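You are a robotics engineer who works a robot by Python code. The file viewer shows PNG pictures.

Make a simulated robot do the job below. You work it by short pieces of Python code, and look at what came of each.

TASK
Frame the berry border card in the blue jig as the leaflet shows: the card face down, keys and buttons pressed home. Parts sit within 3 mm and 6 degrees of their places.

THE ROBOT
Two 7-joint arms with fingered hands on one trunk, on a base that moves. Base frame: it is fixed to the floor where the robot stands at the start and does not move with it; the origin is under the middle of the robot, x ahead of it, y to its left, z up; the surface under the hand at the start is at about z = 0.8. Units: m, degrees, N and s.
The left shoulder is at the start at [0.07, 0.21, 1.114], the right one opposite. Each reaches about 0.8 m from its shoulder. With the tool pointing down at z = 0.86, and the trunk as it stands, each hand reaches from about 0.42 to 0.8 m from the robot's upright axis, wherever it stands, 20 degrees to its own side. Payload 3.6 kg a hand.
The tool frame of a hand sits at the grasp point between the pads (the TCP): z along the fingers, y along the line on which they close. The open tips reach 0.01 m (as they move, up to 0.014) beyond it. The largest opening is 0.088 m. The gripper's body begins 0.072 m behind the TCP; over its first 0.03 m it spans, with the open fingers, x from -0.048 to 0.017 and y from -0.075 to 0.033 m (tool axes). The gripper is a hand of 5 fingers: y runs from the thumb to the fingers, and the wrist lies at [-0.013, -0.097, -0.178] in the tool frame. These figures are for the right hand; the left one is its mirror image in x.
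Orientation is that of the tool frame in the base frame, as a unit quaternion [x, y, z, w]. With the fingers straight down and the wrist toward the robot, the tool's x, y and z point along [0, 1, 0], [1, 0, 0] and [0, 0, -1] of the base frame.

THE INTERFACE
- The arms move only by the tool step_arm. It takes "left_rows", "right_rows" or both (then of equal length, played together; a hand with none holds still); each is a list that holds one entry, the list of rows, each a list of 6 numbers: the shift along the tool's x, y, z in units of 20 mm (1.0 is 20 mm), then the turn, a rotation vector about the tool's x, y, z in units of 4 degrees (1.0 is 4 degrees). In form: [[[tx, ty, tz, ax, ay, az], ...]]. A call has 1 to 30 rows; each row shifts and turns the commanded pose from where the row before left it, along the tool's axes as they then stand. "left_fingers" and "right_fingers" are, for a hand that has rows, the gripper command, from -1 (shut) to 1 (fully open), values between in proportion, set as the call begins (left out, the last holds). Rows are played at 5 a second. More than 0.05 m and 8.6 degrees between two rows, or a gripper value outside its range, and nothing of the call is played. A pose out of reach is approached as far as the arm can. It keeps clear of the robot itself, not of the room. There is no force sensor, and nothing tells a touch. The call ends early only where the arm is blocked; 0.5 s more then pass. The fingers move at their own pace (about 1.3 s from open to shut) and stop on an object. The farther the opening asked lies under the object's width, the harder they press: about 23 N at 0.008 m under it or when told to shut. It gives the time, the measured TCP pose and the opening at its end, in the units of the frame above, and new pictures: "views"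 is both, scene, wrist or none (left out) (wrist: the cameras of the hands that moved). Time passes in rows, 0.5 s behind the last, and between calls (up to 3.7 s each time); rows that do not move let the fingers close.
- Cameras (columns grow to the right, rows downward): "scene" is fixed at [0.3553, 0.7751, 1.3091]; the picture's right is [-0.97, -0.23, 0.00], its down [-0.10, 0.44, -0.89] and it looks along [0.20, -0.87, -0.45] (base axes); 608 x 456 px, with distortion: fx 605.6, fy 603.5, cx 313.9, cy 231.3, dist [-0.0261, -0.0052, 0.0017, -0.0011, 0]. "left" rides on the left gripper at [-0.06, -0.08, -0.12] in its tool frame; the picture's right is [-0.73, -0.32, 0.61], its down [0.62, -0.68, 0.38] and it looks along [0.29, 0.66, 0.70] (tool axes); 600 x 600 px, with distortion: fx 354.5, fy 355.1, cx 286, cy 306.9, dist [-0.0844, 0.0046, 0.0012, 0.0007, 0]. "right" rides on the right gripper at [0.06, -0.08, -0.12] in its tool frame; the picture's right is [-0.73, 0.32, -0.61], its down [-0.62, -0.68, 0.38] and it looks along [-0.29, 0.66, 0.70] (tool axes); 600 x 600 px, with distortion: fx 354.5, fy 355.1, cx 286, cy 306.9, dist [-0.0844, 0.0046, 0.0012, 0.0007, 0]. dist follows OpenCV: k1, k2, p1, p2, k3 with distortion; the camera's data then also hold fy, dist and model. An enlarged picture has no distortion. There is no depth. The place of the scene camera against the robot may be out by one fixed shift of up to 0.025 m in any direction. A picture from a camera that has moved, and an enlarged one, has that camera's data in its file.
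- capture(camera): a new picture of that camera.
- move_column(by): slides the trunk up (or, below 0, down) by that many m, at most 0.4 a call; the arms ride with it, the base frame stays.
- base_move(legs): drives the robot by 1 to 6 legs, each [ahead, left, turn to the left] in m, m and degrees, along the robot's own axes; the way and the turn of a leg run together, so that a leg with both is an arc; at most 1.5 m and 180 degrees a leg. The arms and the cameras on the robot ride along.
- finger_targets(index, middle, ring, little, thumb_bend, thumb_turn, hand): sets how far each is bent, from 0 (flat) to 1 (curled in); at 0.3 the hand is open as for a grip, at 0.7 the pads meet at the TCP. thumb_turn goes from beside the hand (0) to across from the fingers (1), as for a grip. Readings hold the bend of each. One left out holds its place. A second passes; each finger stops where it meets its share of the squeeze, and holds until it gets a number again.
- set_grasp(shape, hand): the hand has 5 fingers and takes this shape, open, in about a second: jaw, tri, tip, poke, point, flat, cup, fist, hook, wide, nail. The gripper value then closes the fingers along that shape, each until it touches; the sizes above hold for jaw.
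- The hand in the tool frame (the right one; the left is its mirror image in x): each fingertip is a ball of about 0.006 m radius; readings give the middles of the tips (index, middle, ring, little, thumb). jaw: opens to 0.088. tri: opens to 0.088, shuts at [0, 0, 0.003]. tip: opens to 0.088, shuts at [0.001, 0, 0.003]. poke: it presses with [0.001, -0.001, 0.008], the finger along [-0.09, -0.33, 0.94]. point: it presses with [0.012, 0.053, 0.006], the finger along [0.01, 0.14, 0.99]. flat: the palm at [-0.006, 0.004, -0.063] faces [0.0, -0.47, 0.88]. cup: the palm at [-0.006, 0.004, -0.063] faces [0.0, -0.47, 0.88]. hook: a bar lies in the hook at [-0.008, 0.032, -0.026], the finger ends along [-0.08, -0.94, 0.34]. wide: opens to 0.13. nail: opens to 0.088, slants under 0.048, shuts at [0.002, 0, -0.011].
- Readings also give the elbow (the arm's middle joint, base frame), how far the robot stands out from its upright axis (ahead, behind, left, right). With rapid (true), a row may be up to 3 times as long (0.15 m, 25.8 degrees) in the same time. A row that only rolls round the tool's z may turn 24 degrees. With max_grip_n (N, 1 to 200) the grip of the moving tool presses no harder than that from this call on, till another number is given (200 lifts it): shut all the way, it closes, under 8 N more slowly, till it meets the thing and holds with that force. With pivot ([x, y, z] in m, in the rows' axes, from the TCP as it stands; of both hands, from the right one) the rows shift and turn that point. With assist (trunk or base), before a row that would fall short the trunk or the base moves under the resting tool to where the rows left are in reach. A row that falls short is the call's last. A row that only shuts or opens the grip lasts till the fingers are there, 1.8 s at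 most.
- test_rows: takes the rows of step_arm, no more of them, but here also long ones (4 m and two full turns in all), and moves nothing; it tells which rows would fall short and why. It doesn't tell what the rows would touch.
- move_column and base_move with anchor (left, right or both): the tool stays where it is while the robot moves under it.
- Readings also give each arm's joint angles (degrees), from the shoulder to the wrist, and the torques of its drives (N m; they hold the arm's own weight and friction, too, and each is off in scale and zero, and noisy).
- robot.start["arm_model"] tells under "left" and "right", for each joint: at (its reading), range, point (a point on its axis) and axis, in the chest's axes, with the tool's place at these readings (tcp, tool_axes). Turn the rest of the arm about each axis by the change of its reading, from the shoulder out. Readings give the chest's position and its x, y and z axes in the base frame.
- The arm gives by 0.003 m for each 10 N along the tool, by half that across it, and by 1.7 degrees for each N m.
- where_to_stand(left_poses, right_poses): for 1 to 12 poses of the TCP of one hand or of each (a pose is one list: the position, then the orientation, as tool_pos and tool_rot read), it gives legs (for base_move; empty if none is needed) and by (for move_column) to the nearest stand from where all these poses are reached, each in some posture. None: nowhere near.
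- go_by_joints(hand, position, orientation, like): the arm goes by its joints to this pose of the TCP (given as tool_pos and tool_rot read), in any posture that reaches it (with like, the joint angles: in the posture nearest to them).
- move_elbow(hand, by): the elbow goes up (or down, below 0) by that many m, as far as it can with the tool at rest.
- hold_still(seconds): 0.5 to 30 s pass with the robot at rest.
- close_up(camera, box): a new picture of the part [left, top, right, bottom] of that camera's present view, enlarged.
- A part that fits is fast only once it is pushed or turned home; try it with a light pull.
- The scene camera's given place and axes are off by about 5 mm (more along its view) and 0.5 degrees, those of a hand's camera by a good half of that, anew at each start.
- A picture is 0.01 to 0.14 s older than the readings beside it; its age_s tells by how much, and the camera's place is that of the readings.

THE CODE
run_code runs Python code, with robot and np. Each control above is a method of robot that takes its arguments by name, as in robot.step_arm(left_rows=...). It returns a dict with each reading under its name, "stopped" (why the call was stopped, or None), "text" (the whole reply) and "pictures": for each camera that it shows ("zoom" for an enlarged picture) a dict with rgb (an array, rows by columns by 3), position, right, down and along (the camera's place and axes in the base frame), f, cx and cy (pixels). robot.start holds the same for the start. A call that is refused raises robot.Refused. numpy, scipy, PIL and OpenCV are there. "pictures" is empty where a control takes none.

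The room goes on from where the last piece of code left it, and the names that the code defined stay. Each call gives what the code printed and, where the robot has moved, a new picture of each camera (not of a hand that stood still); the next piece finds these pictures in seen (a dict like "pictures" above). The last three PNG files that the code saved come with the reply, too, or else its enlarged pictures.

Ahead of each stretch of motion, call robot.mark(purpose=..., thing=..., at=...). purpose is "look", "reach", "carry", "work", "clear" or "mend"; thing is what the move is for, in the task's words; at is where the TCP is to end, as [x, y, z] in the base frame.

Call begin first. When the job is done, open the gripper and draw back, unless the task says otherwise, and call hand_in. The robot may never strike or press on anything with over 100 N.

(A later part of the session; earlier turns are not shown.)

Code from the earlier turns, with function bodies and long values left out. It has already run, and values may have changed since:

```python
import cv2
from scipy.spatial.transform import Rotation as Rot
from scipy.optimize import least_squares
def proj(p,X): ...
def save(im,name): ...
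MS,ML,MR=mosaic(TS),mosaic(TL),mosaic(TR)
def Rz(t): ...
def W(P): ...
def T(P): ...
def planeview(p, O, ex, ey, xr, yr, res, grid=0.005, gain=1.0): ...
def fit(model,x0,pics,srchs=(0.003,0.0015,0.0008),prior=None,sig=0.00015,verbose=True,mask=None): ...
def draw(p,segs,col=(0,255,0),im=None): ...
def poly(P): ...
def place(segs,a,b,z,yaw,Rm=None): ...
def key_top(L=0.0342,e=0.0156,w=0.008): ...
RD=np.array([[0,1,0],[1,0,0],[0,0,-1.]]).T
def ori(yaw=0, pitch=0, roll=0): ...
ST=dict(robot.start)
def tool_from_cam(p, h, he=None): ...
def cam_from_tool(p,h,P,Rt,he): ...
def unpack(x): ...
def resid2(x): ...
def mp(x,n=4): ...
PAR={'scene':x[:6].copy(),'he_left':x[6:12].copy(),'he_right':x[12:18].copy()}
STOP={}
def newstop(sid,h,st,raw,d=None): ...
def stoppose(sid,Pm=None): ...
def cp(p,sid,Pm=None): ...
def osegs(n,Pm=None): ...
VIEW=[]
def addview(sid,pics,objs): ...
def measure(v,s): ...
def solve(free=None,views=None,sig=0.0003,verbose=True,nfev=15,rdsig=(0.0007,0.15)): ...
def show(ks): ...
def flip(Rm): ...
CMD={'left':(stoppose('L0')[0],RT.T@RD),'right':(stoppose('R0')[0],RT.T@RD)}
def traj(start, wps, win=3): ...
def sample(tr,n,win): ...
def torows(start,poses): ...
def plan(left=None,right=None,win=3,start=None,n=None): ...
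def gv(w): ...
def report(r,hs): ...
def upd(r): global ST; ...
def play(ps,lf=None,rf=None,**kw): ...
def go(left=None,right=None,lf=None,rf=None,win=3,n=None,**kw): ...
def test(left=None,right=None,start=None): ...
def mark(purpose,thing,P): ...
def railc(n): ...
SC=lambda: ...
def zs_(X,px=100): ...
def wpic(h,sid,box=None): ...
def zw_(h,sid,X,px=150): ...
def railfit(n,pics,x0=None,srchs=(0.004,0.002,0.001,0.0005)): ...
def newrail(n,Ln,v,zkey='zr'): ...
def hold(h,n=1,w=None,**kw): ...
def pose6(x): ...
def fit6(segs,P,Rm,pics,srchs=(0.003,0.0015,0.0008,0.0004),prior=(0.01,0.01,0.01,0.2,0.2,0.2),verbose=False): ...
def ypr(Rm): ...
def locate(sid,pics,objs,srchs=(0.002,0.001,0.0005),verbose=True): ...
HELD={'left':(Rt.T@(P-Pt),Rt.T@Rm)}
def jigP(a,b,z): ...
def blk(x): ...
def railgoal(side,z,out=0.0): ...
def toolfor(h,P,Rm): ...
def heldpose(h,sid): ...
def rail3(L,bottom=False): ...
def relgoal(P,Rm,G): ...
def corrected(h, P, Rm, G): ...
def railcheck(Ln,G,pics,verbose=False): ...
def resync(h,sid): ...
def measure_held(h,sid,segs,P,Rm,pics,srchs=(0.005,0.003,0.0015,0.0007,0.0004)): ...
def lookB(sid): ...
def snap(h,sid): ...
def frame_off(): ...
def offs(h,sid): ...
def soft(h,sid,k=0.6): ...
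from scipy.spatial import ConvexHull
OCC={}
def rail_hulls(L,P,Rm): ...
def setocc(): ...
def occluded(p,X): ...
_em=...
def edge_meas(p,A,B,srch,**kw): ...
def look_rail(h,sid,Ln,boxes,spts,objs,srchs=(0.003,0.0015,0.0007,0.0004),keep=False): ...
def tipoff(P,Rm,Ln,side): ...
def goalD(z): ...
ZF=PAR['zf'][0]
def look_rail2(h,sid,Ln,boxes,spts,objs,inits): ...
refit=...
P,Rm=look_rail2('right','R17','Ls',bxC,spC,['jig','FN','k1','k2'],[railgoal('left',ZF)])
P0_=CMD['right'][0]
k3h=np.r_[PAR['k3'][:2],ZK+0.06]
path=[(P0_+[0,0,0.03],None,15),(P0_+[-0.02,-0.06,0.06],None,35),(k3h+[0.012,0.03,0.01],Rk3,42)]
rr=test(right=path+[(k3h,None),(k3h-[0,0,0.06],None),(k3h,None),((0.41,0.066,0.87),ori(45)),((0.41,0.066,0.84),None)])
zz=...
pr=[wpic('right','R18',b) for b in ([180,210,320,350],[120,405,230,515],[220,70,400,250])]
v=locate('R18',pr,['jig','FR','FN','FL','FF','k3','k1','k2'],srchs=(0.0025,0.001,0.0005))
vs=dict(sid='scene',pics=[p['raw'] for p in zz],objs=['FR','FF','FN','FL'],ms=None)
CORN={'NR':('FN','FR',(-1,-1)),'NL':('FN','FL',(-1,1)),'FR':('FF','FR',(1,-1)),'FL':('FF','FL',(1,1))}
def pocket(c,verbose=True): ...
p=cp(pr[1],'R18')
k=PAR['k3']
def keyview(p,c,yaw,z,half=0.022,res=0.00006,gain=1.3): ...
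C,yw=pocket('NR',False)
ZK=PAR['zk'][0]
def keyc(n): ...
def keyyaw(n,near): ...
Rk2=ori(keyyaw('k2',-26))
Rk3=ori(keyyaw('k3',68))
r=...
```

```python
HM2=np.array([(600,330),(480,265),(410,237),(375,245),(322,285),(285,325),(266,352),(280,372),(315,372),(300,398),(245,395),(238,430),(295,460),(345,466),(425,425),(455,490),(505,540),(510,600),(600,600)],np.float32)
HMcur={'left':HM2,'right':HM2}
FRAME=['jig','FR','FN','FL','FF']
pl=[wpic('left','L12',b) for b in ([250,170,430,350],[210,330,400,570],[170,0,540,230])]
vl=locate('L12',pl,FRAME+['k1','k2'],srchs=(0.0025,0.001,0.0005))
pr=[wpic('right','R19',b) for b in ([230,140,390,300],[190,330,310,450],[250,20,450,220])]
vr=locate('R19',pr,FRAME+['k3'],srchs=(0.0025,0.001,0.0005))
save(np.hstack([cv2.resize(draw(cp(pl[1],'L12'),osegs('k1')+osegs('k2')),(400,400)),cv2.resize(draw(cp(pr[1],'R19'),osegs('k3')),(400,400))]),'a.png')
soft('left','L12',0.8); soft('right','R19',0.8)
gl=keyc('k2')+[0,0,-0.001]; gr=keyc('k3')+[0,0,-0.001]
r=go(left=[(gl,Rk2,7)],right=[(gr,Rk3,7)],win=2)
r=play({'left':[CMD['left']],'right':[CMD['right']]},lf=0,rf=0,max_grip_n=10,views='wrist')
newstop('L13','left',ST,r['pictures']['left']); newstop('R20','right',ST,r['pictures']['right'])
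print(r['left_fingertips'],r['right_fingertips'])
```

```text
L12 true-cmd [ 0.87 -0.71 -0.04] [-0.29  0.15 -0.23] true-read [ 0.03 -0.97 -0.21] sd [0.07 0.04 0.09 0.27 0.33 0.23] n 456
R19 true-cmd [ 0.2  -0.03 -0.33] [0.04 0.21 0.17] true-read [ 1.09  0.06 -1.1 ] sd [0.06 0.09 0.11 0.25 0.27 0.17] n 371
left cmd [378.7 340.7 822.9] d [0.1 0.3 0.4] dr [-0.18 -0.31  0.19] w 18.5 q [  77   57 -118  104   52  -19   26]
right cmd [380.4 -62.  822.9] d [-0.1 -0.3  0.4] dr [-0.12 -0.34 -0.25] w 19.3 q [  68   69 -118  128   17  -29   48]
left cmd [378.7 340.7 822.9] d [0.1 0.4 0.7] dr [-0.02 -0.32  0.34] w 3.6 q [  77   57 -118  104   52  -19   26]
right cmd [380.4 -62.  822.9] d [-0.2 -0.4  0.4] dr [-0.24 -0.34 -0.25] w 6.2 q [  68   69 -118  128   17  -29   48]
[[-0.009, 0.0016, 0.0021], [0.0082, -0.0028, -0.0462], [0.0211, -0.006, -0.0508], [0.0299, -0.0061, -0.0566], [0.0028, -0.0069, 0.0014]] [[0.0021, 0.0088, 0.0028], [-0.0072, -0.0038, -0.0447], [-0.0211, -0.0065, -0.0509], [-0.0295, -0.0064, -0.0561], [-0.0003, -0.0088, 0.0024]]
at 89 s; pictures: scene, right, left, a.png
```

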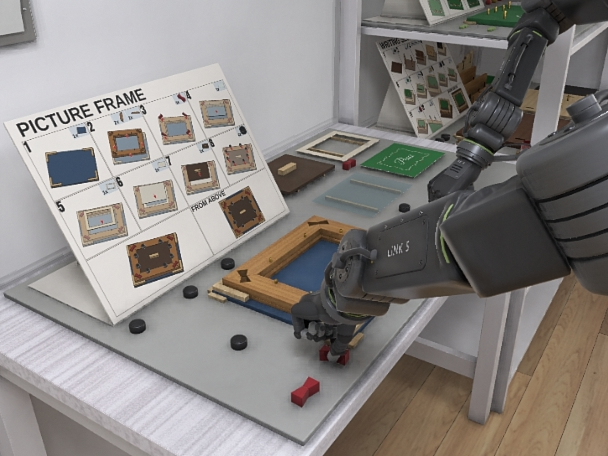

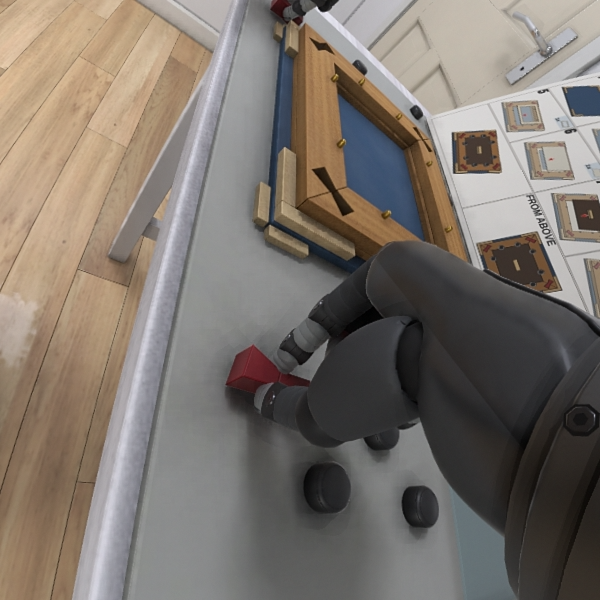

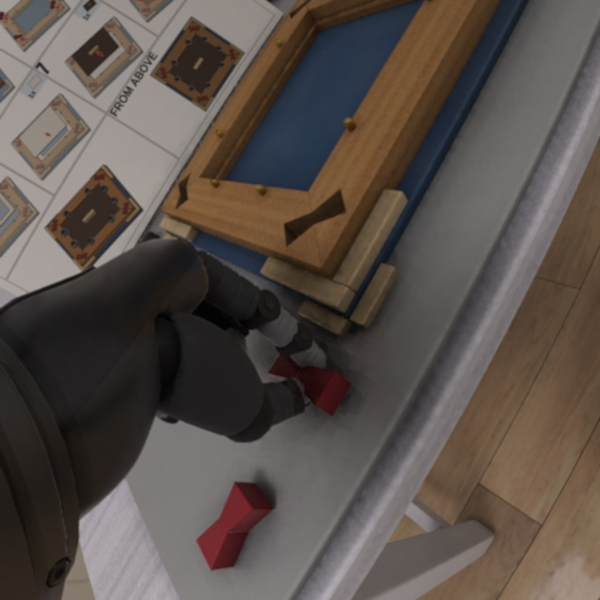

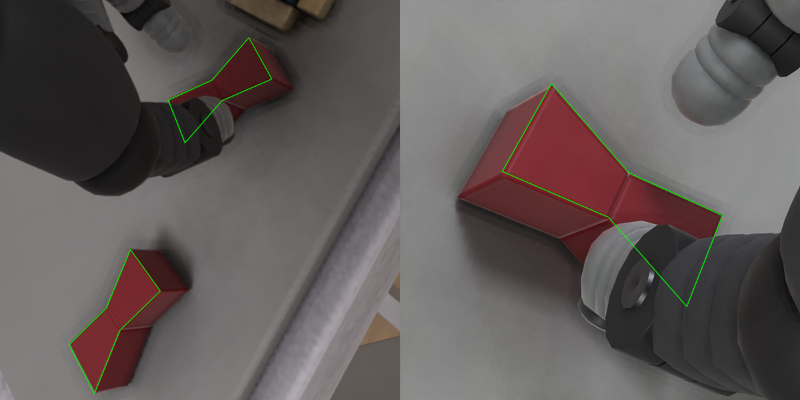

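```python
def key3(bottom=True):
    L,e,w=PAR['kp']; s=key_top(L,e,w)
    return s
def key_vis(P,Rm,p):
    # top outline, plus upright and bottom edges of the faces that this camera sees
    L,e,w=PAR['kp']; V=np.array([[-L/2,-e/2,0],[0,-w/2,0],[L/2,-e/2,0],[L/2,e/2,0],[0,w/2,0],[-L/2,e/2,0]]); o=Rm.T@(T(p['position'])-P); dz=np.array([0,0,-0.015])
    s=poly(V); vis=[]
    for i in range(6):
        A,B=V[i],V[(i+1)%6]; n=np.cross(B-A,[0,0,1]); n/=np.linalg.norm(n); vis.append(n@(o-A)/np.linalg.norm(o-A)>0.08)
    for i in range(6):
        if vis[i]: s.append((V[i]+dz,V[(i+1)%6]+dz))
        if (vis[i] or vis[i-1]) and i not in (1,4): s.append((V[i],V[i]+dz))
    return s
def redmask(p):
    im=cv2.GaussianBlur(p['rgb'],(0,0),1).astype(float); return (im[...,0]>1.55*im[...,1])&(im[...,0]>1.3*im[...,2])&(im[...,2]>0.85*im[...,1])&(im[...,0]>25)
def fitkey(P,Rm,pics,srchs=(0.0015,0.0008,0.0004),prior=(0.005,0.005,0.005,0.1,0.1,0.3)):
    ms_=[cv2.dilate(redmask(p).astype(np.uint8),np.ones((5,5),np.uint8)) for p in pics]; x=np.zeros(6); P0,R0_=P,Rm
    pz=lambda x:(P0+x[:3],Rot.from_rotvec(x[3:]).as_matrix()@R0_)
    for s in srchs:
        P,Rm=pz(x); rows=[]
        for p,mk in zip(pics,ms_):
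            for A,B in key_vis(P,Rm,p):
                for t,u,nr,mpp in _em(p,P+Rm@A,P+Rm@B,s,n=7,minstr=0.5):
                    if mk[int(u[1]),int(u[0])]: rows.append((p,A+(B-A)*t,u,nr,mpp))
        gp=[(p,)+tuple(np.array([r_[i] for r_ in rows if r_[0] is p]) for i in (1,2,3,4)) for p in pics]; gp=[g for g in gp if len(g[1])]
        def res(x):
            P,Rm=pz(x); return np.concatenate([((proj(p,W(P+X@Rm.T))-u)*nr).sum(1)*m/max(0.00008,s/6) for p,X,u,nr,m in gp]+[x/np.array(prior)])
        so=least_squares(res,x,loss='cauchy',x_scale=0.001); x=so.x
    rr=abs(res(x)[:-6])*max(0.00008,s/6); print('key n',[len(g[1]) for g in gp],'med %.2f inl %.2f'%(np.median(rr)*1000,np.mean(rr<0.0002)))
    return pz(x)
def drawkey(p,P,Rm,im=None): return draw(p,[(P+Rm@A,P+Rm@B) for A,B in key_vis(P,Rm,p)],im=im)
pl=[wpic('left','L13',b) for b in ([255,325,365,435],[240,150,420,330],[170,0,540,230])]
vl=locate('L13',pl,FRAME+['k1'],srchs=(0.002,0.001,0.0005)); pl=[cp(p,'L13') for p in pl]
pr=[wpic('right','R20',b) for b in ([215,320,325,430],[240,120,400,280],[250,10,450,210])]
vr=locate('R20',pr,FRAME,srchs=(0.002,0.001,0.0005)); pr=[cp(p,'R20') for p in pr]
zk=zs_(keyc('k2'),100)
Pk3,Rk3h=fitkey(keyc('k3'),Rz(PAR['k3'][2]),[pr[0]],srchs=(0.003,0.0015,0.0008,0.0004),prior=(0.005,0.005,0.0005,0.05,0.05,0.3)); print(Pk3-keyc('k3'),ypr(Rk3h),np.degrees(PAR['k3'][2]))
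save(np.hstack([np.clip(pl[0]['rgb']*1.6,0,255).astype(np.uint8)[:450],zk['rgb'][:450],drawkey(pr[0],Pk3,Rk3h)[:450]]),'a.png')
```

```text
L13 true-cmd [ 1.1  -0.32 -0.38] [-0.08 -0.28  0.27] true-read [ 0.96 -0.76 -1.05] sd [0.11 0.05 0.12 0.31 0.43 0.26] n 394
R20 true-cmd [ 1.34 -0.31 -0.15] [-0.16 -0.33 -0.28] true-read [ 1.49  0.06 -0.52] sd [0.08 0.12 0.11 0.24 0.27 0.19] n 364
key n [42] med 0.05 inl 0.81
[ 0.0005 -0.0004  0.0014] [-16.52  -2.65  -0.03] -22.1330586755023
at 89 s; pictures: a.png
```

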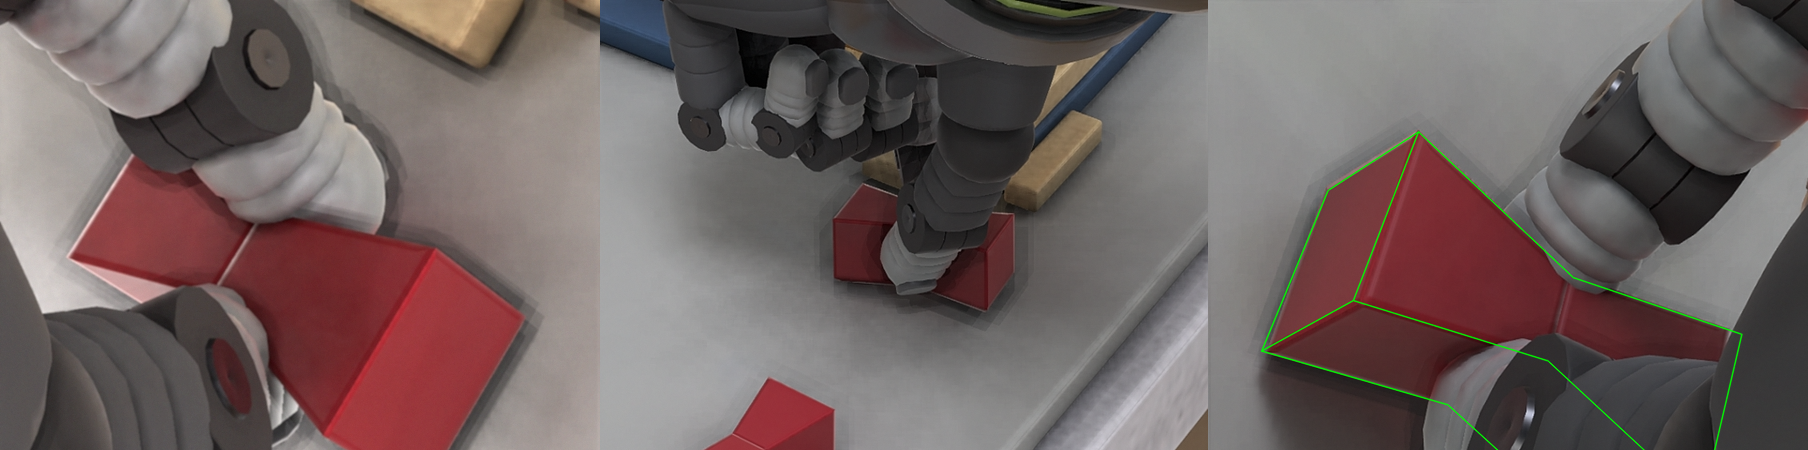

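```python
mark('mend','key',CMD['left'][0])
r=play({'left':[CMD['left']]*2,'right':[CMD['right']]*2},lf=0,rf=0,max_grip_n=5,views='wrist')
print(r['left_fingertips'][0],r['left_fingertips'][4],r['right_fingertips'][0],r['right_fingertips'][4])
newstop('L14','left',ST,r['pictures']['left']); newstop('R21','right',ST,r['pictures']['right'])
pl=[wpic('left','L14',b) for b in ([255,325,365,435],)]; pr=[wpic('right','R21',b) for b in ([215,320,325,430],)]
save(np.hstack([cv2.resize(np.clip(p['rgb']*1.4,0,255).astype(np.uint8),(400,400)) for p in pl+pr]),'a.png')
```

```text
left cmd [378.7 340.7 822.9] d [0.  0.5 0.5] dr [-0.02 -0.32  0.34] w 5.2 q [  77   57 -118  104   52  -19   26]
right cmd [380.4 -62.  822.9] d [-0.2 -0.4  0.5] dr [-0.24 -0.34 -0.25] w 4.2 q [  68   69 -118  128   17  -29   48]
[-0.0021, 0.0045, 0.0029] [0.0045, -0.0124, 0.0016] [0.0003, 0.0081, 0.0043] [0.0009, -0.0088, 0.0019]
at 90 s; pictures: scene, a.png
```

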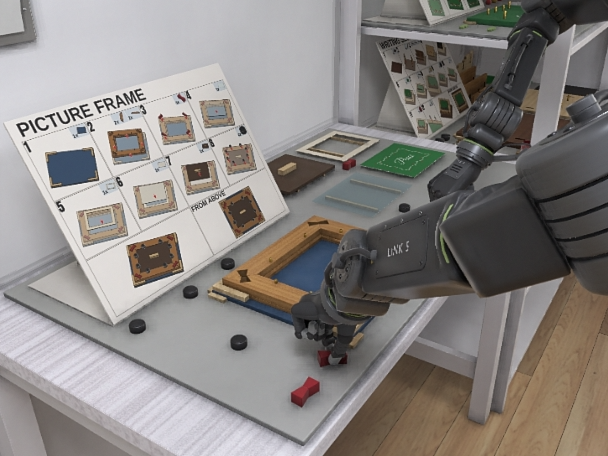

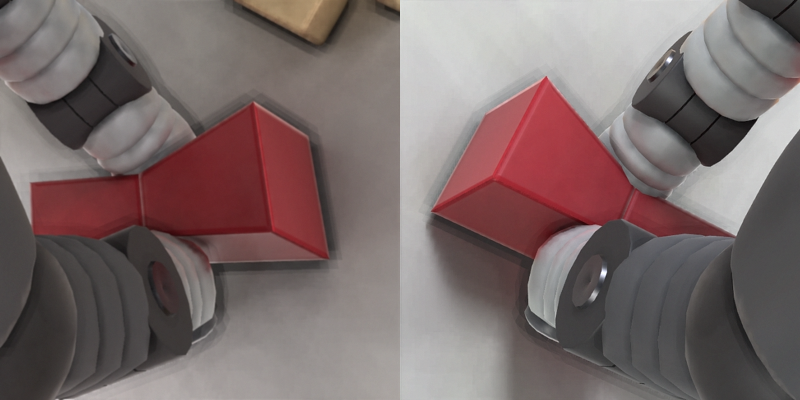

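```python
KD=[0.034,0.0159,0.008,0.015]
def key_geo(P,Rm,p):
    L,e,w,H=KD; V=np.array([[-L/2,-e/2,0],[0,-w/2,0],[L/2,-e/2,0],[L/2,e/2,0],[0,w/2,0],[-L/2,e/2,0]]); o=Rm.T@(T(p['position'])-P); dz=np.array([0,0,-H])
    vis=[]
    for i in range(6):
        A,B=V[i],V[(i+1)%6]; n=np.cross(B-A,[0,0,1]); n/=np.linalg.norm(n); vis.append(n@(o-A)>0)
    s=[]
    for i in range(6):
        A,B=V[i],V[(i+1)%6]; s.append((A,B,not vis[i]))
        if vis[i]: s.append((A+dz,B+dz,True))
        if (vis[i] or vis[i-1]) and i not in (1,4): s.append((A,A+dz,vis[i]!=vis[i-1]))
    return s
def key_vis(P,Rm,p): return [s[:2] for s in key_geo(P,Rm,p)]
def redpic(p):
    if 'red' not in p:
        im=cv2.GaussianBlur(p['rgb'].astype(np.float32),(0,0),0.8); ch=(im[...,0]-im[...,1]-1.5*np.maximum(0,im[...,1]-im[...,2]))
        fr=ch/(im[...,0]+8); q=dict(p); q['flt']=np.dstack([np.clip(fr,0.05,0.35)*300]*3).astype(np.float32); p['red']=q; p['rm']=fr>0.2
    return p['red']
def fitkey(P,Rm,pics,srchs=(0.0015,0.0008,0.0004),prior=(0.005,0.005,0.005,0.1,0.1,0.3),verbose=True,P00=None):
    x=np.zeros(6); P0,R0_=P,Rm
    pz=lambda x:(P0+x[:3],Rot.from_rotvec(x[3:]).as_matrix()@R0_)
    for s in srchs:
        P,Rm=pz(x); gp=[]
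        for p in pics:
            q=redpic(p); rows=[]; mk=p['rm']
            for A,B,sil in key_geo(P,Rm,p):
                for t,u,nr,mpp in _em(q if sil else p,P+Rm@A,P+Rm@B,s,n=8,minstr=8 if sil else 0.8):
                    k_=max(3,0.0005/mpp); i1=np.clip(u+k_*nr,0,np.array(mk.shape[::-1])-1).astype(int); i2=np.clip(u-k_*nr,0,np.array(mk.shape[::-1])-1).astype(int); a_,b_=mk[i1[1],i1[0]],mk[i2[1],i2[0]]
                    if (a_!=b_) if sil else (a_ and b_): rows.append((A+(B-A)*t,u,nr,mpp*(1 if sil else 0.4)))
            if rows: gp.append((p,)+tuple(np.array([r_[i] for r_ in rows]) for i in range(4)))
        if not gp: return P,Rm,0
        sg=max(0.00007,s/6)
        def res(x):
            P,Rm=pz(x); return np.concatenate([((proj(p,W(P+X@Rm.T))-u)*nr).sum(1)*m/sg for p,X,u,nr,m in gp]+[x/np.array(prior)])
        so=least_squares(res,x,loss='cauchy',x_scale=0.001); x=so.x
    rr=abs(res(x)[:-6])*sg; sc=float(np.exp(-(rr/0.00012)**2).sum())
    if verbose: print('key n',[len(g[1]) for g in gp],'med %.2f score %.0f'%(np.median(rr)*1000,sc))
    return (*pz(x),sc)
def findkey(P,Rm,pics,dyaws=(-8,0,8),dps=((0,0,0),),**kw):
    c=[fitkey(P+np.array(dp),Rz(np.radians(d))@Rm,pics,srchs=(0.003,0.0015,0.0007,0.0004),verbose=False,**kw) for d in dyaws for dp in dps]
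    b=max(c,key=lambda x:x[2]); print('key scores',[int(x[2]) for x in c]); return b[:2]
PAR['L14']=PAR['L13']+np.r_[STOP['L13']['rd'][0][0]-STOP['L14']['rd'][0][0],Rot.from_matrix(STOP['L13']['rd'][0][1]@STOP['L14']['rd'][0][1].T).as_rotvec()]
PAR['R21']=PAR['R20']+np.r_[STOP['R20']['rd'][0][0]-STOP['R21']['rd'][0][0],Rot.from_matrix(STOP['R20']['rd'][0][1]@STOP['R21']['rd'][0][1].T).as_rotvec()]
pl=[cp(pl[0],'L14')]; pr=[cp(pr[0],'R21')]; zk=zs_(keyc('k2'),100)
def sethold(h,sid,P,Rm):
    Pt,Rt=stoppose(sid); HELD[h]=(Rt.T@(P-Pt),Rt.T@Rm); print(h,'held',np.round(P*1000,2),ypr(Rm),'in tool',np.round(HELD[h][0]*1000,2))
Pt,Rt=stoppose('L14'); c=Pt+Rt@np.array([0.001,-0.004,0]); c[2]=ZK
PL,RL=findkey(c,Rz(PAR['k2'][2]),pl+[zk],dyaws=(-30,-22,-14),prior=(0.005,0.005,0.001,0.05,0.05,0.3)); sethold('left','L14',PL,RL)
PR,RR=findkey(keyc('k3'),Rz(PAR['k3'][2]),pr,dyaws=(-8,0,8),prior=(0.005,0.005,0.0005,0.05,0.05,0.3)); sethold('right','R21',PR,RR)
save(np.hstack([drawkey(pl[0],PL,RL)[:450],drawkey(zk,PL,RL)[:450,150:450],drawkey(pr[0],PR,RR)[:450]]),'a.png')
```

```text
key scores [70, 70, 70]
left held [376.05 342.65 825.4 ] [45.08 -1.89 -2.86] in tool [ 0.35 -4.36 -2.87]
key scores [47, 48, 47]
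right held [380.94 -61.93 823.33] [-24.88  -2.17   0.94] in tool [ 0.93  0.07 -0.55]
at 90 s; pictures: a.png
```

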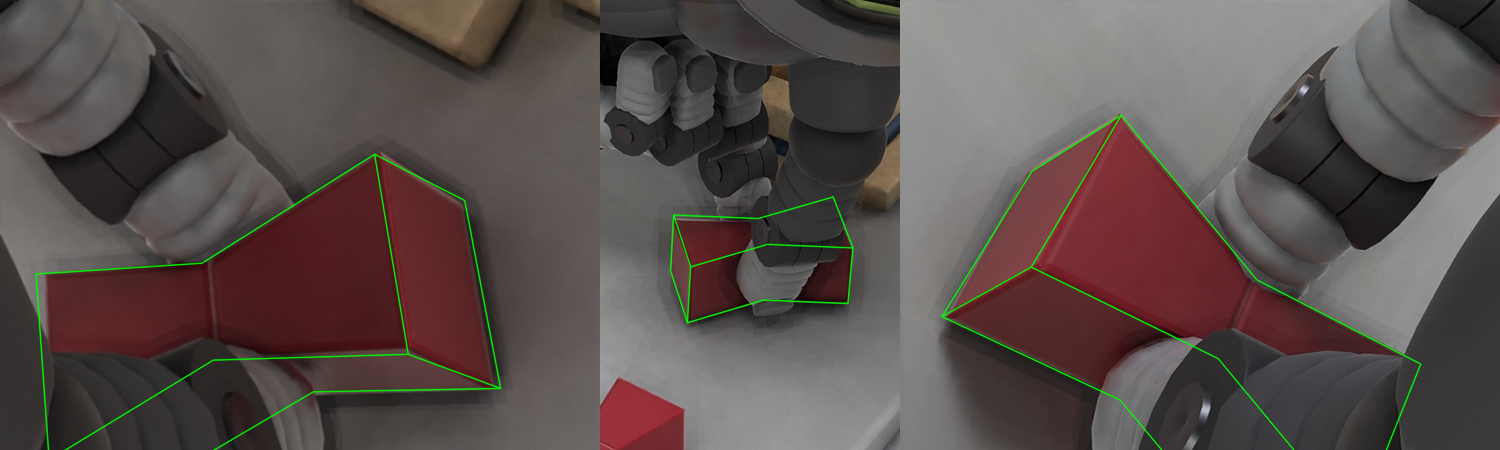

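```python
KD=[0.034,0.0159,0.008,0.015,0.0]
def key_geo(P,Rm,p,KD_=None,vis=None):
    L,e,w,H,tp=KD_ if KD_ is not None else KD
    vv=lambda L,e,w,z: np.array([[-L/2,-e/2,z],[0,-w/2,z],[L/2,-e/2,z],[L/2,e/2,z],[0,w/2,z],[-L/2,e/2,z]])
    V=vv(L,e,w,0); U=vv(L-2*tp,e-2.5*tp,w-2*tp,-H); o=Rm.T@(T(p['position'])-P)
    if vis is None: vis=[np.cross(V[(i+1)%6]-V[i],[0,0,1])@(o-V[i])>0 for i in range(6)]
    s=[]
    for i in range(6):
        j=(i+1)%6; s.append((V[i],V[j],not vis[i]))
        if vis[i]: s.append((U[i],U[j],True))
        if (vis[i] or vis[i-1]) and i not in (1,4): s.append((V[i],U[i],vis[i]!=vis[i-1]))
    return s
k1p=[zw_('left','L14',keyc('k1')-[0,0,0.007],110),zs_(keyc('k1')-[0,0,0.007],100),cp(ZK_[0] if False else ML,'L0')]
for v_ in VIEW:
    if v_['sid']=='L1': k1p.append(cp(v_['pics'][1],'L1'))
x=np.r_[PAR['k1'][:2],ZK,PAR['k1'][2],KD,np.zeros(2*len(k1p))]
for s in (0.001,0.0006,0.0004):
    ms=[]
    for ip,p in enumerate(k1p):
        q=redpic(p); mk=p['rm']; P,Rm=x[:3],Rz(x[3])
        for j,(A,B,sil) in enumerate(key_geo(P,Rm,p,x[4:9])):
            if not sil: continue
            for t,u,nr,mpp in _em(q,P+Rm@A,P+Rm@B,s,n=8,minstr=8): ms.append((ip,j,t,u,nr,mpp))
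    def res(x):
        P,Rm=x[:3],Rz(x[3]); G=[key_geo(P,Rm,p,x[4:9]) for p in k1p]
        return np.r_[[((proj(k1p[ip],W(P+Rm@(G[ip][j][0]*(1-t)+G[ip][j][1]*t)))[0]-u)*mpp+x[9+2*ip:11+2*ip])@nr/0.0001 for ip,j,t,u,nr,mpp in ms],x[9:]/0.0002]
    x=least_squares(res,x,loss='cauchy',x_scale=0.001).x
print(np.round(x*1000,2),np.median(abs(res(x)))*0.1,len(ms))
KD=list(x[4:9]); ims=[]
for p in k1p:
    u=proj(p,W(x[:3]-[0,0,0.007]))[0]; sc_=0.05*p['f']/np.linalg.norm(W(x[:3])-p['position'])/450
    q=dict(p); M=np.array([[1/sc_,0,225-u[0]/sc_],[0,1/sc_,225-u[1]/sc_]]); q['rgb']=cv2.warpAffine(p['rgb'],M,(450,450),flags=cv2.INTER_CUBIC); q['f']=p['f']/sc_; q['cx']=(p['cx']-u[0])/sc_+225; q['cy']=(p['cy']-u[1])/sc_+225
    q['rgb']=np.clip(q['rgb']*1.4,0,255).astype(np.uint8); ims.append(drawkey(q,x[:3],Rz(x[3])))
save(np.hstack(ims),'a.png')
```

```text
[ 371.17  411.45  823.46 1512.11   33.88   15.77    7.99   14.21    0.08    0.06   -0.07    0.25   -0.17   -0.35    0.59   -0.13   -0.15] 0.05504633904775205 222
at 90 s; pictures: a.png
```

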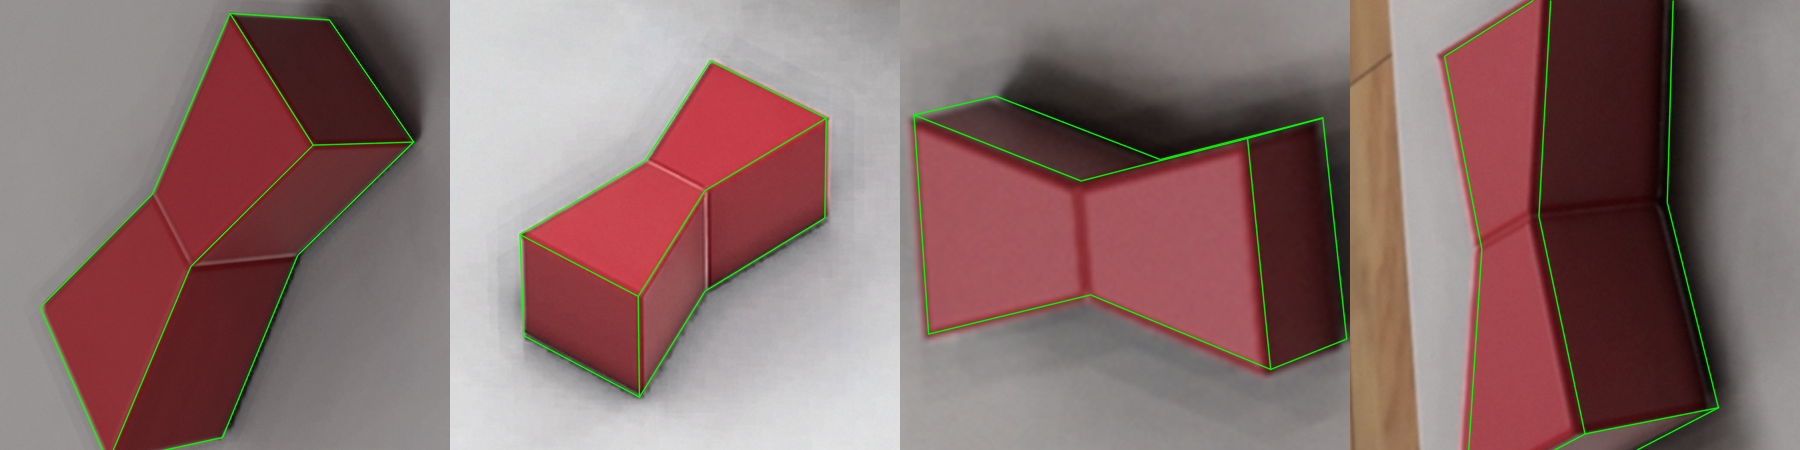

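```python
KD=[0.0339,0.0158,0.008,0.0141,0.0]; ZK=0.8232; KH=0.0141
PL,RL=findkey(PL,RL,pl+[zk],dyaws=(0,),prior=(0.005,0.005,0.002,0.05,0.05,0.3)); sethold('left','L14',PL,RL)
PR,RR=findkey(np.r_[PR[:2],ZK+0.0005],RR,pr,dyaws=(0,),prior=(0.005,0.005,0.0005,0.05,0.05,0.3)); sethold('right','R21',PR,RR)
def keygoal(c,Rnow,dz):
    C,yw=pocket(c,False); y0=np.radians(ypr(Rnow)[0]); yw-=np.pi*np.round((yw-y0)/np.pi); return C+[0,0,KH+dz],Rz(yw)
Pg,Rg=toolfor('left',*keygoal('NL',RL,0.0035)); print(Pg,ypr(Rg@RD.T))
P0_=CMD['left'][0]
mark('carry','key',Pg-[0,0,0.008])
r=go(left=[(np.r_[P0_[:2],Pg[2]+0.012],None,14),(Pg+[0,0,0.016],Rg,22),(Pg,Rg,5)],win=2,views='wrist'); newstop('L15','left',ST,r['pictures']['left'])
def look_key(h,sid,c,spx=100,objs=None,wide=False,scene=True):
    C,yw=pocket(c,False); P,Rm=heldpose(h,sid)
    pw=[zw_(h,sid,(P+C)/2-[0,0,0.003],120)]+[zw_(h,sid,x,230) for x in (jigP(0,0,0.83),)]
    OCC['held']=[ConvexHull(np.array([[x,y,z] for x in (-.018,.018) for y in (-.008,.008) for z in (0,-KH)])@Rm.T+P).equations]
    base=wpic(h,sid)
    v=locate(sid,pw+[base],objs or FRAME,srchs=(0.002,0.001,0.0005)); OCC.pop('held'); pw=[cp(p,sid) for p in pw]
    zz=[zs_(C+[0,0,0.008],spx)] if scene else []
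    P,Rm=findkey(*heldpose(h,sid),[pw[0]]+zz,dyaws=(-10,0,10) if wide else (0,),dps=((0,0,0),(0,0,0.002),(0,0,-0.002)) if wide else ((0,0,0),),prior=(0.004,0.004,0.004,0.15,0.15,0.3)); sethold(h,sid,P,Rm)
    G=keygoal(c,Rm,0); Rrel=G[1].T@Rm; pb=G[1].T@(P+Rm@np.array([0,0,-KH])-C)
    print('bottom centre in pocket axes (long,across,up)',np.round(pb*1000,2),'ypr',ypr(Rrel))
    st=sum([osegs(n) for n in CORN[c][:2]],[]); ims=[]
    for p in [pw[0]]+zz:
        q=dict(p); q['rgb']=np.clip(p['rgb']*1.3,0,255).astype(np.uint8); im=draw(q,st,(0,255,255),drawkey(q,P,Rm))
        ims.append(im[60:540] if p is pw[0] else cv2.resize(im[108:348,154:454],(600,480),interpolation=cv2.INTER_CUBIC))
    save(np.hstack(ims),'a.png'); return P,Rm
PL,RL=look_key('left','L15','NL',wide=True)
```

```text
key scores [84]
left held [376.49 342.46 824.74] [45.09 -0.94  0.52] in tool [ 0.37 -3.89 -2.21]
key scores [46]
right held [380.08 -62.52 824.76] [-24.54  -1.72  -0.75] in tool [ 1.48 -0.79 -1.99]
[0.4128 0.2695 0.8501] [-25.94  -0.48  -1.01]
left cmd [412.8 269.5 850.1] d [ 0.5  0.1 -0.7] dr [ 0.05 -0.19 -0.08] w 5.3 q [  75   48 -110  107   47  -30   37]
L15 true-cmd [ 0.77 -0.28 -0.84] [ 0.05 -0.14 -0.1 ] true-read [ 0.3  -0.39 -0.16] sd [0.07 0.08 0.11 0.57 0.34 0.37] n 327
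key scores [93, 91, 93, 93, 93, 93, 93, 93, 93]
left held [410.29 271.29 851.14] [45.39 -0.64 -0.95] in tool [ 0.35 -3.87 -1.95]
bottom centre in pocket axes (long,across,up) [ 0.48 -1.    2.4 ] ypr [ 0.19 -0.64 -0.95]
at 92 s; pictures: scene, left, a.png
```

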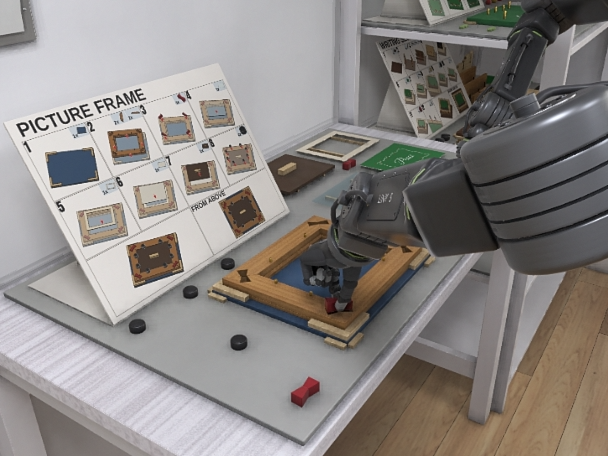

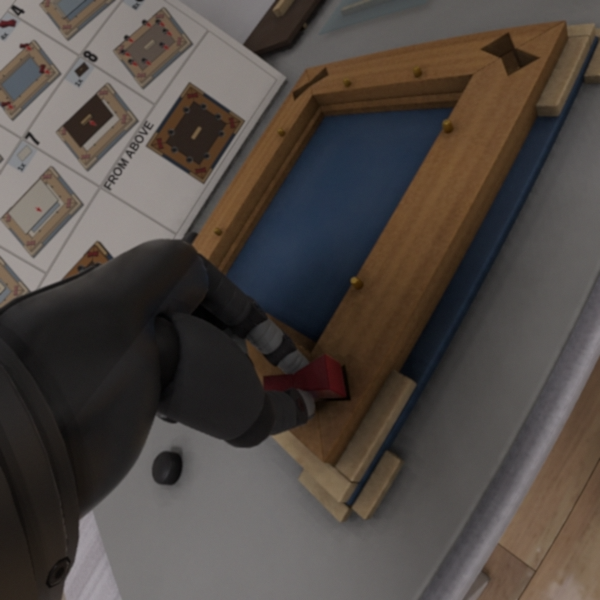

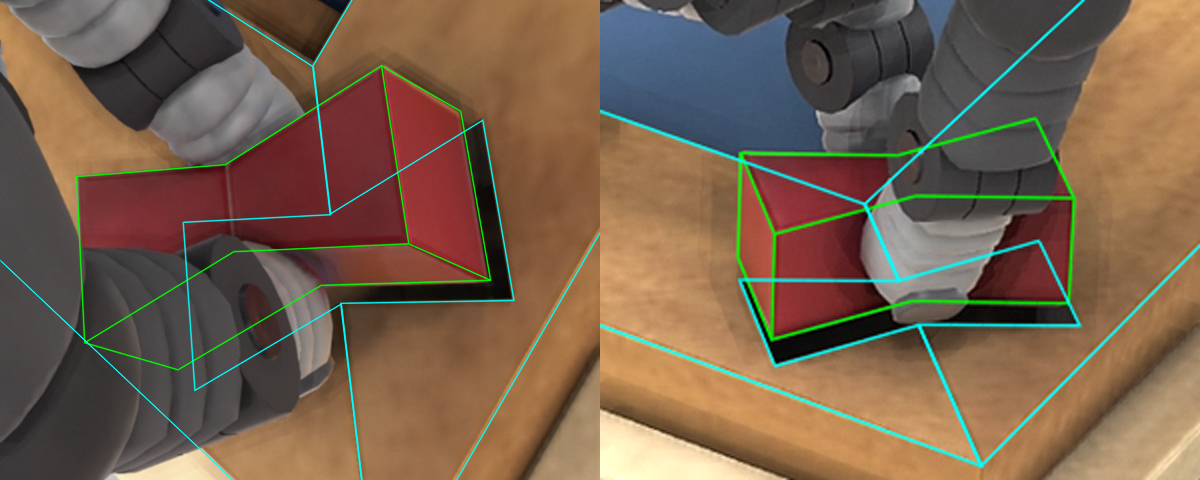

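```python
def keystep(h,c,P,Rm,up,gain=1.0,rot=True,v=1.2,bias=(0,0)):
    C,yw=pocket(c,False); G=keygoal(c,Rm,up); Pc,Rc=CMD[h]
    pb=P+Rm@np.array([0,0,-KH]); dR=G[1]@Rm.T if rot else np.eye(3)
    d=C+[0,0,up]+G[1]@np.r_[bias,0]-pb; d[:2]*=gain
    return (pb+d+dR@(Pc-pb),dR@Rc,v,1.0)
w=keystep('left','NL',PL,RL,0.0006)
r=go(left=[w],win=1,views='wrist'); newstop('L16','left',ST,r['pictures']['left'])
PL,RL=look_key('left','L16','NL')
```

```text
left cmd [412.  269.8 848.2] d [-0.4  0.5  1.6] dr [ 0.15 -0.11  0.24] w 5.3 q [  76   48 -111  106   49  -30   36]
L16 true-cmd [ 0.98 -0.45 -0.06] [ 0.17 -0.06  0.09] true-read [ 1.34 -0.97 -1.64] sd [0.07 0.08 0.12 0.59 0.35 0.36] n 319
key scores [90]
left held [409.99 271.41 849.75] [45.49  0.02  0.37] in tool [ 0.48 -3.65 -1.56]
bottom centre in pocket axes (long,across,up) [ 0.2  -0.38  1.  ] ypr [0.29 0.02 0.37]
at 93 s; pictures: scene, a.png
```

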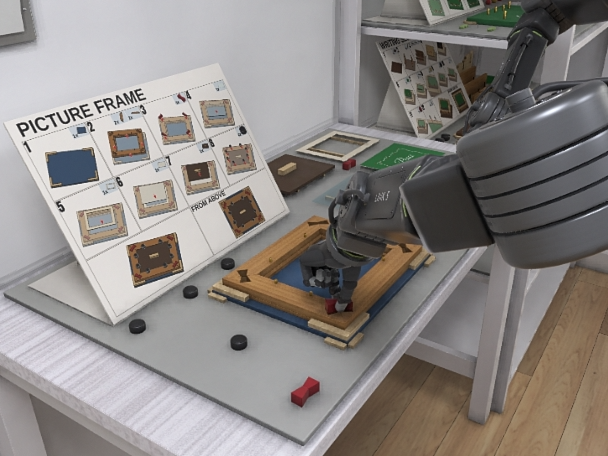

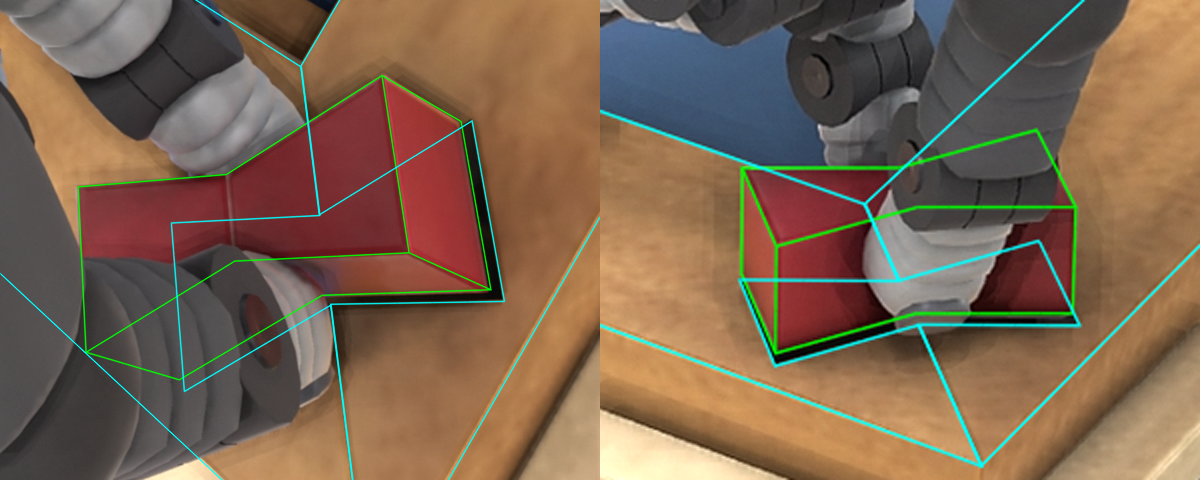

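```python
w1=keystep('left','NL',PL,RL,0.0002,rot=False,v=0.9); w2=(w1[0]-[0,0,0.0036],w1[1],1.3)
r=go(left=[w1,w2],win=1,views='wrist'); newstop('L17','left',ST,r['pictures']['left'])
PL,RL=look_key('left','L17','NL',wide=True)
```

```text
left cmd [411.6 269.9 843.8] d [-0.7 -0.6  1.4] dr [-0.01 -0.1   0.14] w 5.3 q [  75   48 -110  106   48  -30   36]
L17 true-cmd [ 0.36 -0.74  0.61] [ 0.07 -0.03  0.05] true-read [ 1.02 -0.14 -0.77] sd [0.07 0.1  0.12 0.62 0.38 0.42] n 302
key scores [78, 78, 79, 78, 78, 78, 78, 78, 78]
left held [408.87 271.05 846.16] [44.77 -1.69 -1.93] in tool [ 0.24 -3.65 -1.7 ]
bottom centre in pocket axes (long,across,up) [-0.44 -0.41 -2.58] ypr [-0.42 -1.69 -1.93]
at 94 s; pictures: scene, left, a.png
```

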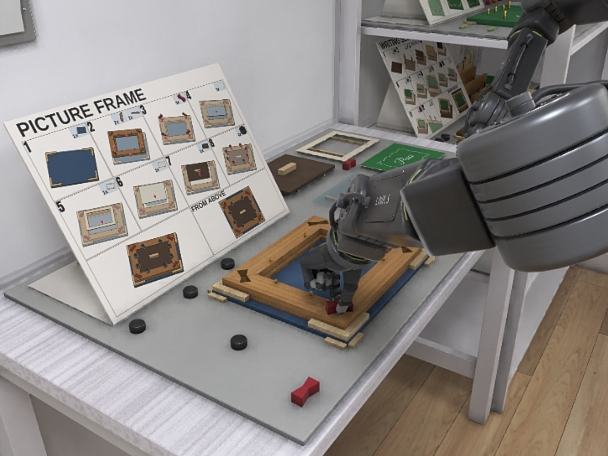

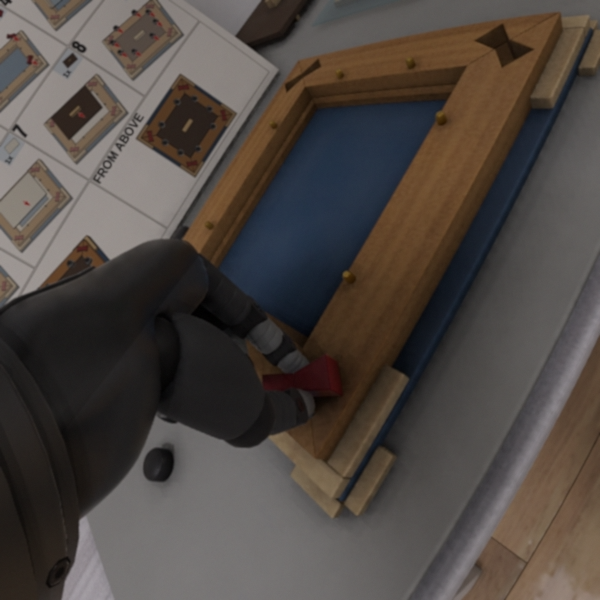

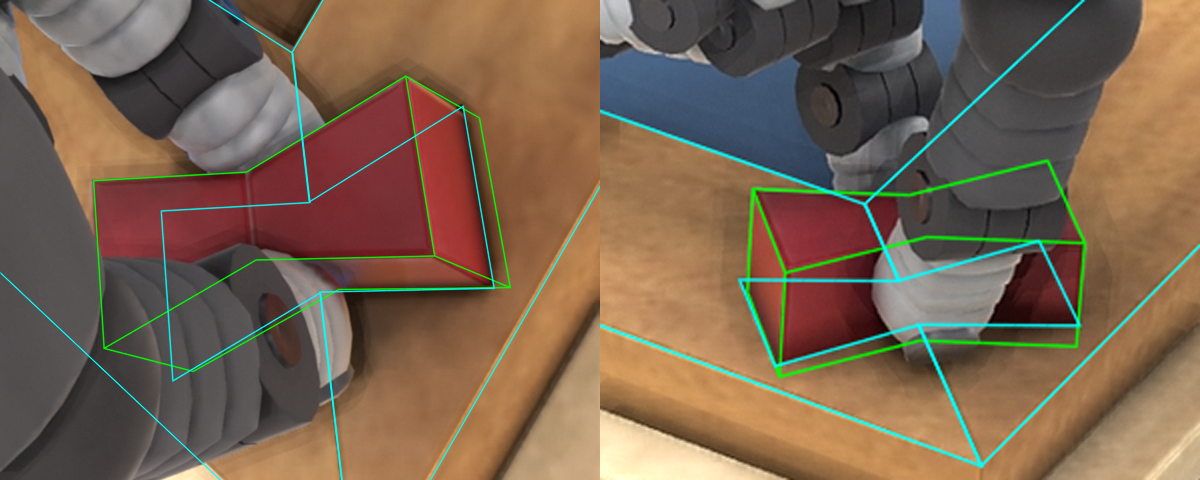

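```python
mark('clear','key',CMD['left'][0]+[0,0,0.02])
P0_,R0_=CMD['left']
r=go(left=[(P0_-[0,0,0.0008],R0_,1)],win=1)
hold('left',1,0.019)
PAR['k1']=np.array([0.37117,0.41145,1.5121]); PAR['zk']=np.array([ZK])
Rk1=ori(keyyaw('k1',-4))
Pg,Rg=toolfor('right',*keygoal('NR',Rz(np.radians(-45)),0.0045)); print(Pg,ypr(Rg@RD.T))
P1_=CMD['right'][0]
mark('carry','key',Pg-[0,0,0.008])
r=go(left=[(P0_+[0,0,0.02],None,8),(keyc('k1')+[0.005,-0.02,0.045],Rk1,30),(keyc('k1')+[0,0,0.018],Rk1,10)],right=[(np.r_[P1_[:2],Pg[2]+0.012],None,14),(Pg+[0,0,0.016],Rg,25),(Pg,Rg,5)],win=2,views='wrist')
newstop('L18','left',ST,r['pictures']['left']); newstop('R22','right',ST,r['pictures']['right'])
```

```text
left cmd [411.6 269.9 843. ] d [-0.8 -0.6  2.2] dr [-0.01 -0.1   0.14] w 2.3 q [  75   48 -110  106   48  -30   36]
left cmd [411.6 269.9 843. ] d [-1.3 -0.4  2.1] dr [-0.01 -0.1   0.14] w 29.1 q [  75   48 -110  106   48  -30   36]
[0.4124 0.0655 0.8512] [47.32 -0.79  1.32]
left cmd [371.2 411.4 841.2] d [-0.6 -0.8 -0.1] dr [-0.05 -0.25  0.23] w 20.7 q [  70   66 -106  106   38  -29   48]
right cmd [412.4  65.5 851.2] d [ 1.9 -1.2  0.4] dr [-0.17 -0.35 -0.3 ] w 4.2 q [  64   45 -105  122   18  -57   74]
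at 100 s; pictures: scene, right, left
```

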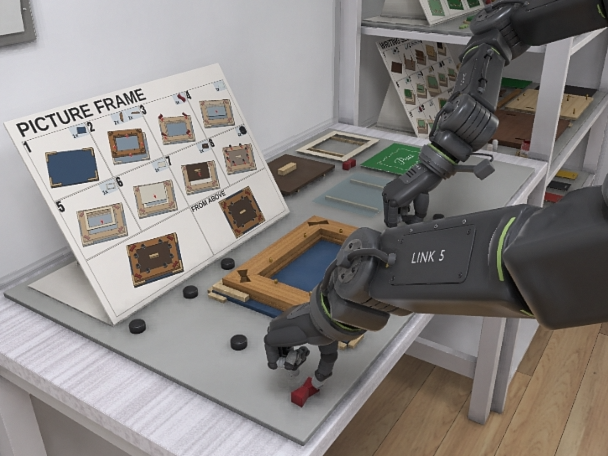

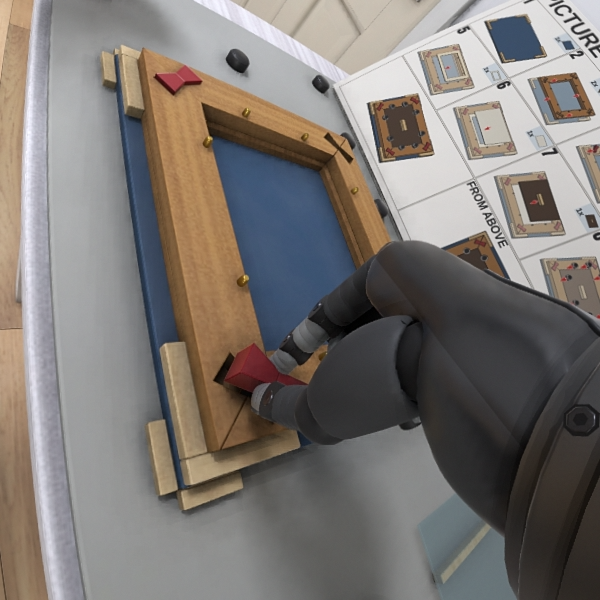

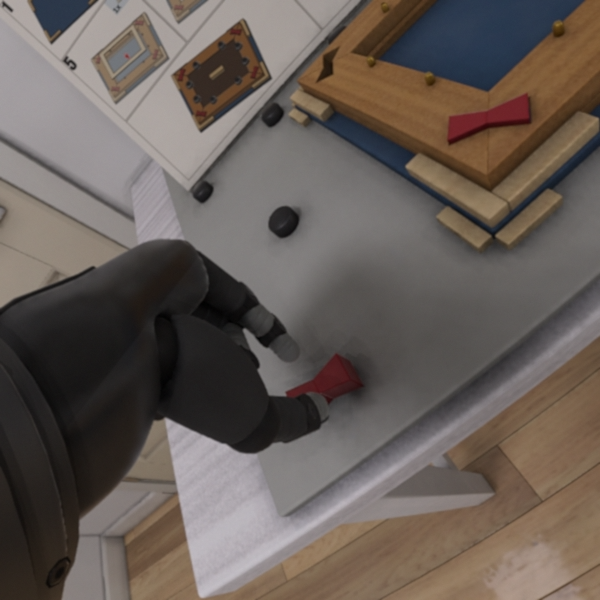

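```python
pl=[wpic('left','L18',b) for b in ([420,60,560,200],[270,320,390,440],[280,0,600,270])]
vl=locate('L18',pl,FRAME+['k1'],srchs=(0.002,0.001,0.0005))
pr=[wpic('right','R22',b) for b in ([130,40,250,160],[170,310,330,470],[270,110,400,240],[90,30,420,330])]
OCC['held']=[ConvexHull(np.array([[x,y,z] for x in (-.018,.018) for y in (-.008,.008) for z in (0,-KH)])@heldpose('right','R22')[1].T+heldpose('right','R22')[0]).equations]
def keyocc(c):
    C,yw=pocket(c,False); OCC['key'+c]=[ConvexHull(np.array([[x,y,z] for x in (-.019,.019) for y in (-.0095,.0095) for z in (0.0035,-0.002)])@Rz(yw).T+C).equations]
keyocc('NL')
vr=locate('R22',pr,FRAME,srchs=(0.002,0.001,0.0005))
for s in (0.0006,0.0004):
    measure(vl,s); measure(vr,s); solve(free=['L18','R22','FR','FF','FN','FL'],views=[vl,vr],verbose=False,nfev=3,sig=0.00015)
OCC.pop('held'); setocc(); frame_off()
for c in CORN: pocket(c)
C,yw=pocket('NL',False)
x=fit(lambda x: place(key_top(*KD[:3]),*x[:4]),np.r_[C[:2],ZF+0.003,yw],[cp(pl[0],'L18'),cp(pr[0],'R22')],srchs=(0.0015,0.0008,0.0004)) if OCC.pop('keyNL') else None
print('key proud',(x[2]-PAR['zf'][0])*1000); keyocc('NL')
PR,RR=look_key('right','R22','NR',wide=True,scene=False)
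```

```text
L18 true-cmd [ 0.35 -0.59 -0.28] [ 0.   -0.16  0.24] true-read [ 0.94  0.25 -0.18] sd [0.08 0.07 0.15 0.76 0.52 0.32] n 309
R22 true-cmd [ 1.71 -0.36 -0.63] [-0.16 -0.35 -0.28] true-read [-0.2   0.82 -1.  ] sd [0.07 0.05 0.13 0.6  0.28 0.27] n 337
FR off [9.12 8.16 0.  ] ypr [-0.05  0.    0.  ]
FF off [ 0.48 -0.9   0.  ] ypr [-0.09  0.    0.  ]
FN off [-0.24 -0.53  0.  ] ypr [-0.03  0.    0.  ]
FL off [-0.37 -0.71  0.  ] ypr [-0.11  0.    0.  ]
NR [415.17  70.46 834.65] shear -12.87 gap 0.50
NL [409.74 271.79 834.65] shear 0.15 gap 0.16
FR [577.21  70.78 834.65] shear -0.04 gap 12.57
FL [571.89 272.03 834.65] shear -0.74 gap 0.75
fit [ 409.91  271.68  837.47 3931.06] n [22, 22] med 0.06 mm inl 1.00
key proud 2.821783466460559
R22 true-cmd [ 1.89 -0.48 -0.52] [-0.16 -0.31 -0.29] true-read [-0.03  0.7  -0.89] sd [0.07 0.04 0.13 0.58 0.36 0.28] n 319
key scores [46, 47, 47, 47, 47, 47, 47, 47, 47]
right held [413.51  65.46 852.04] [-41.72   0.06  -0.54] in tool [ 0.87 -0.17 -1.32]
bottom centre in pocket axes (long,across,up) [ 2.33 -4.85  3.3 ] ypr [ 3.08  0.06 -0.54]
at 100 s; pictures: a.png
```

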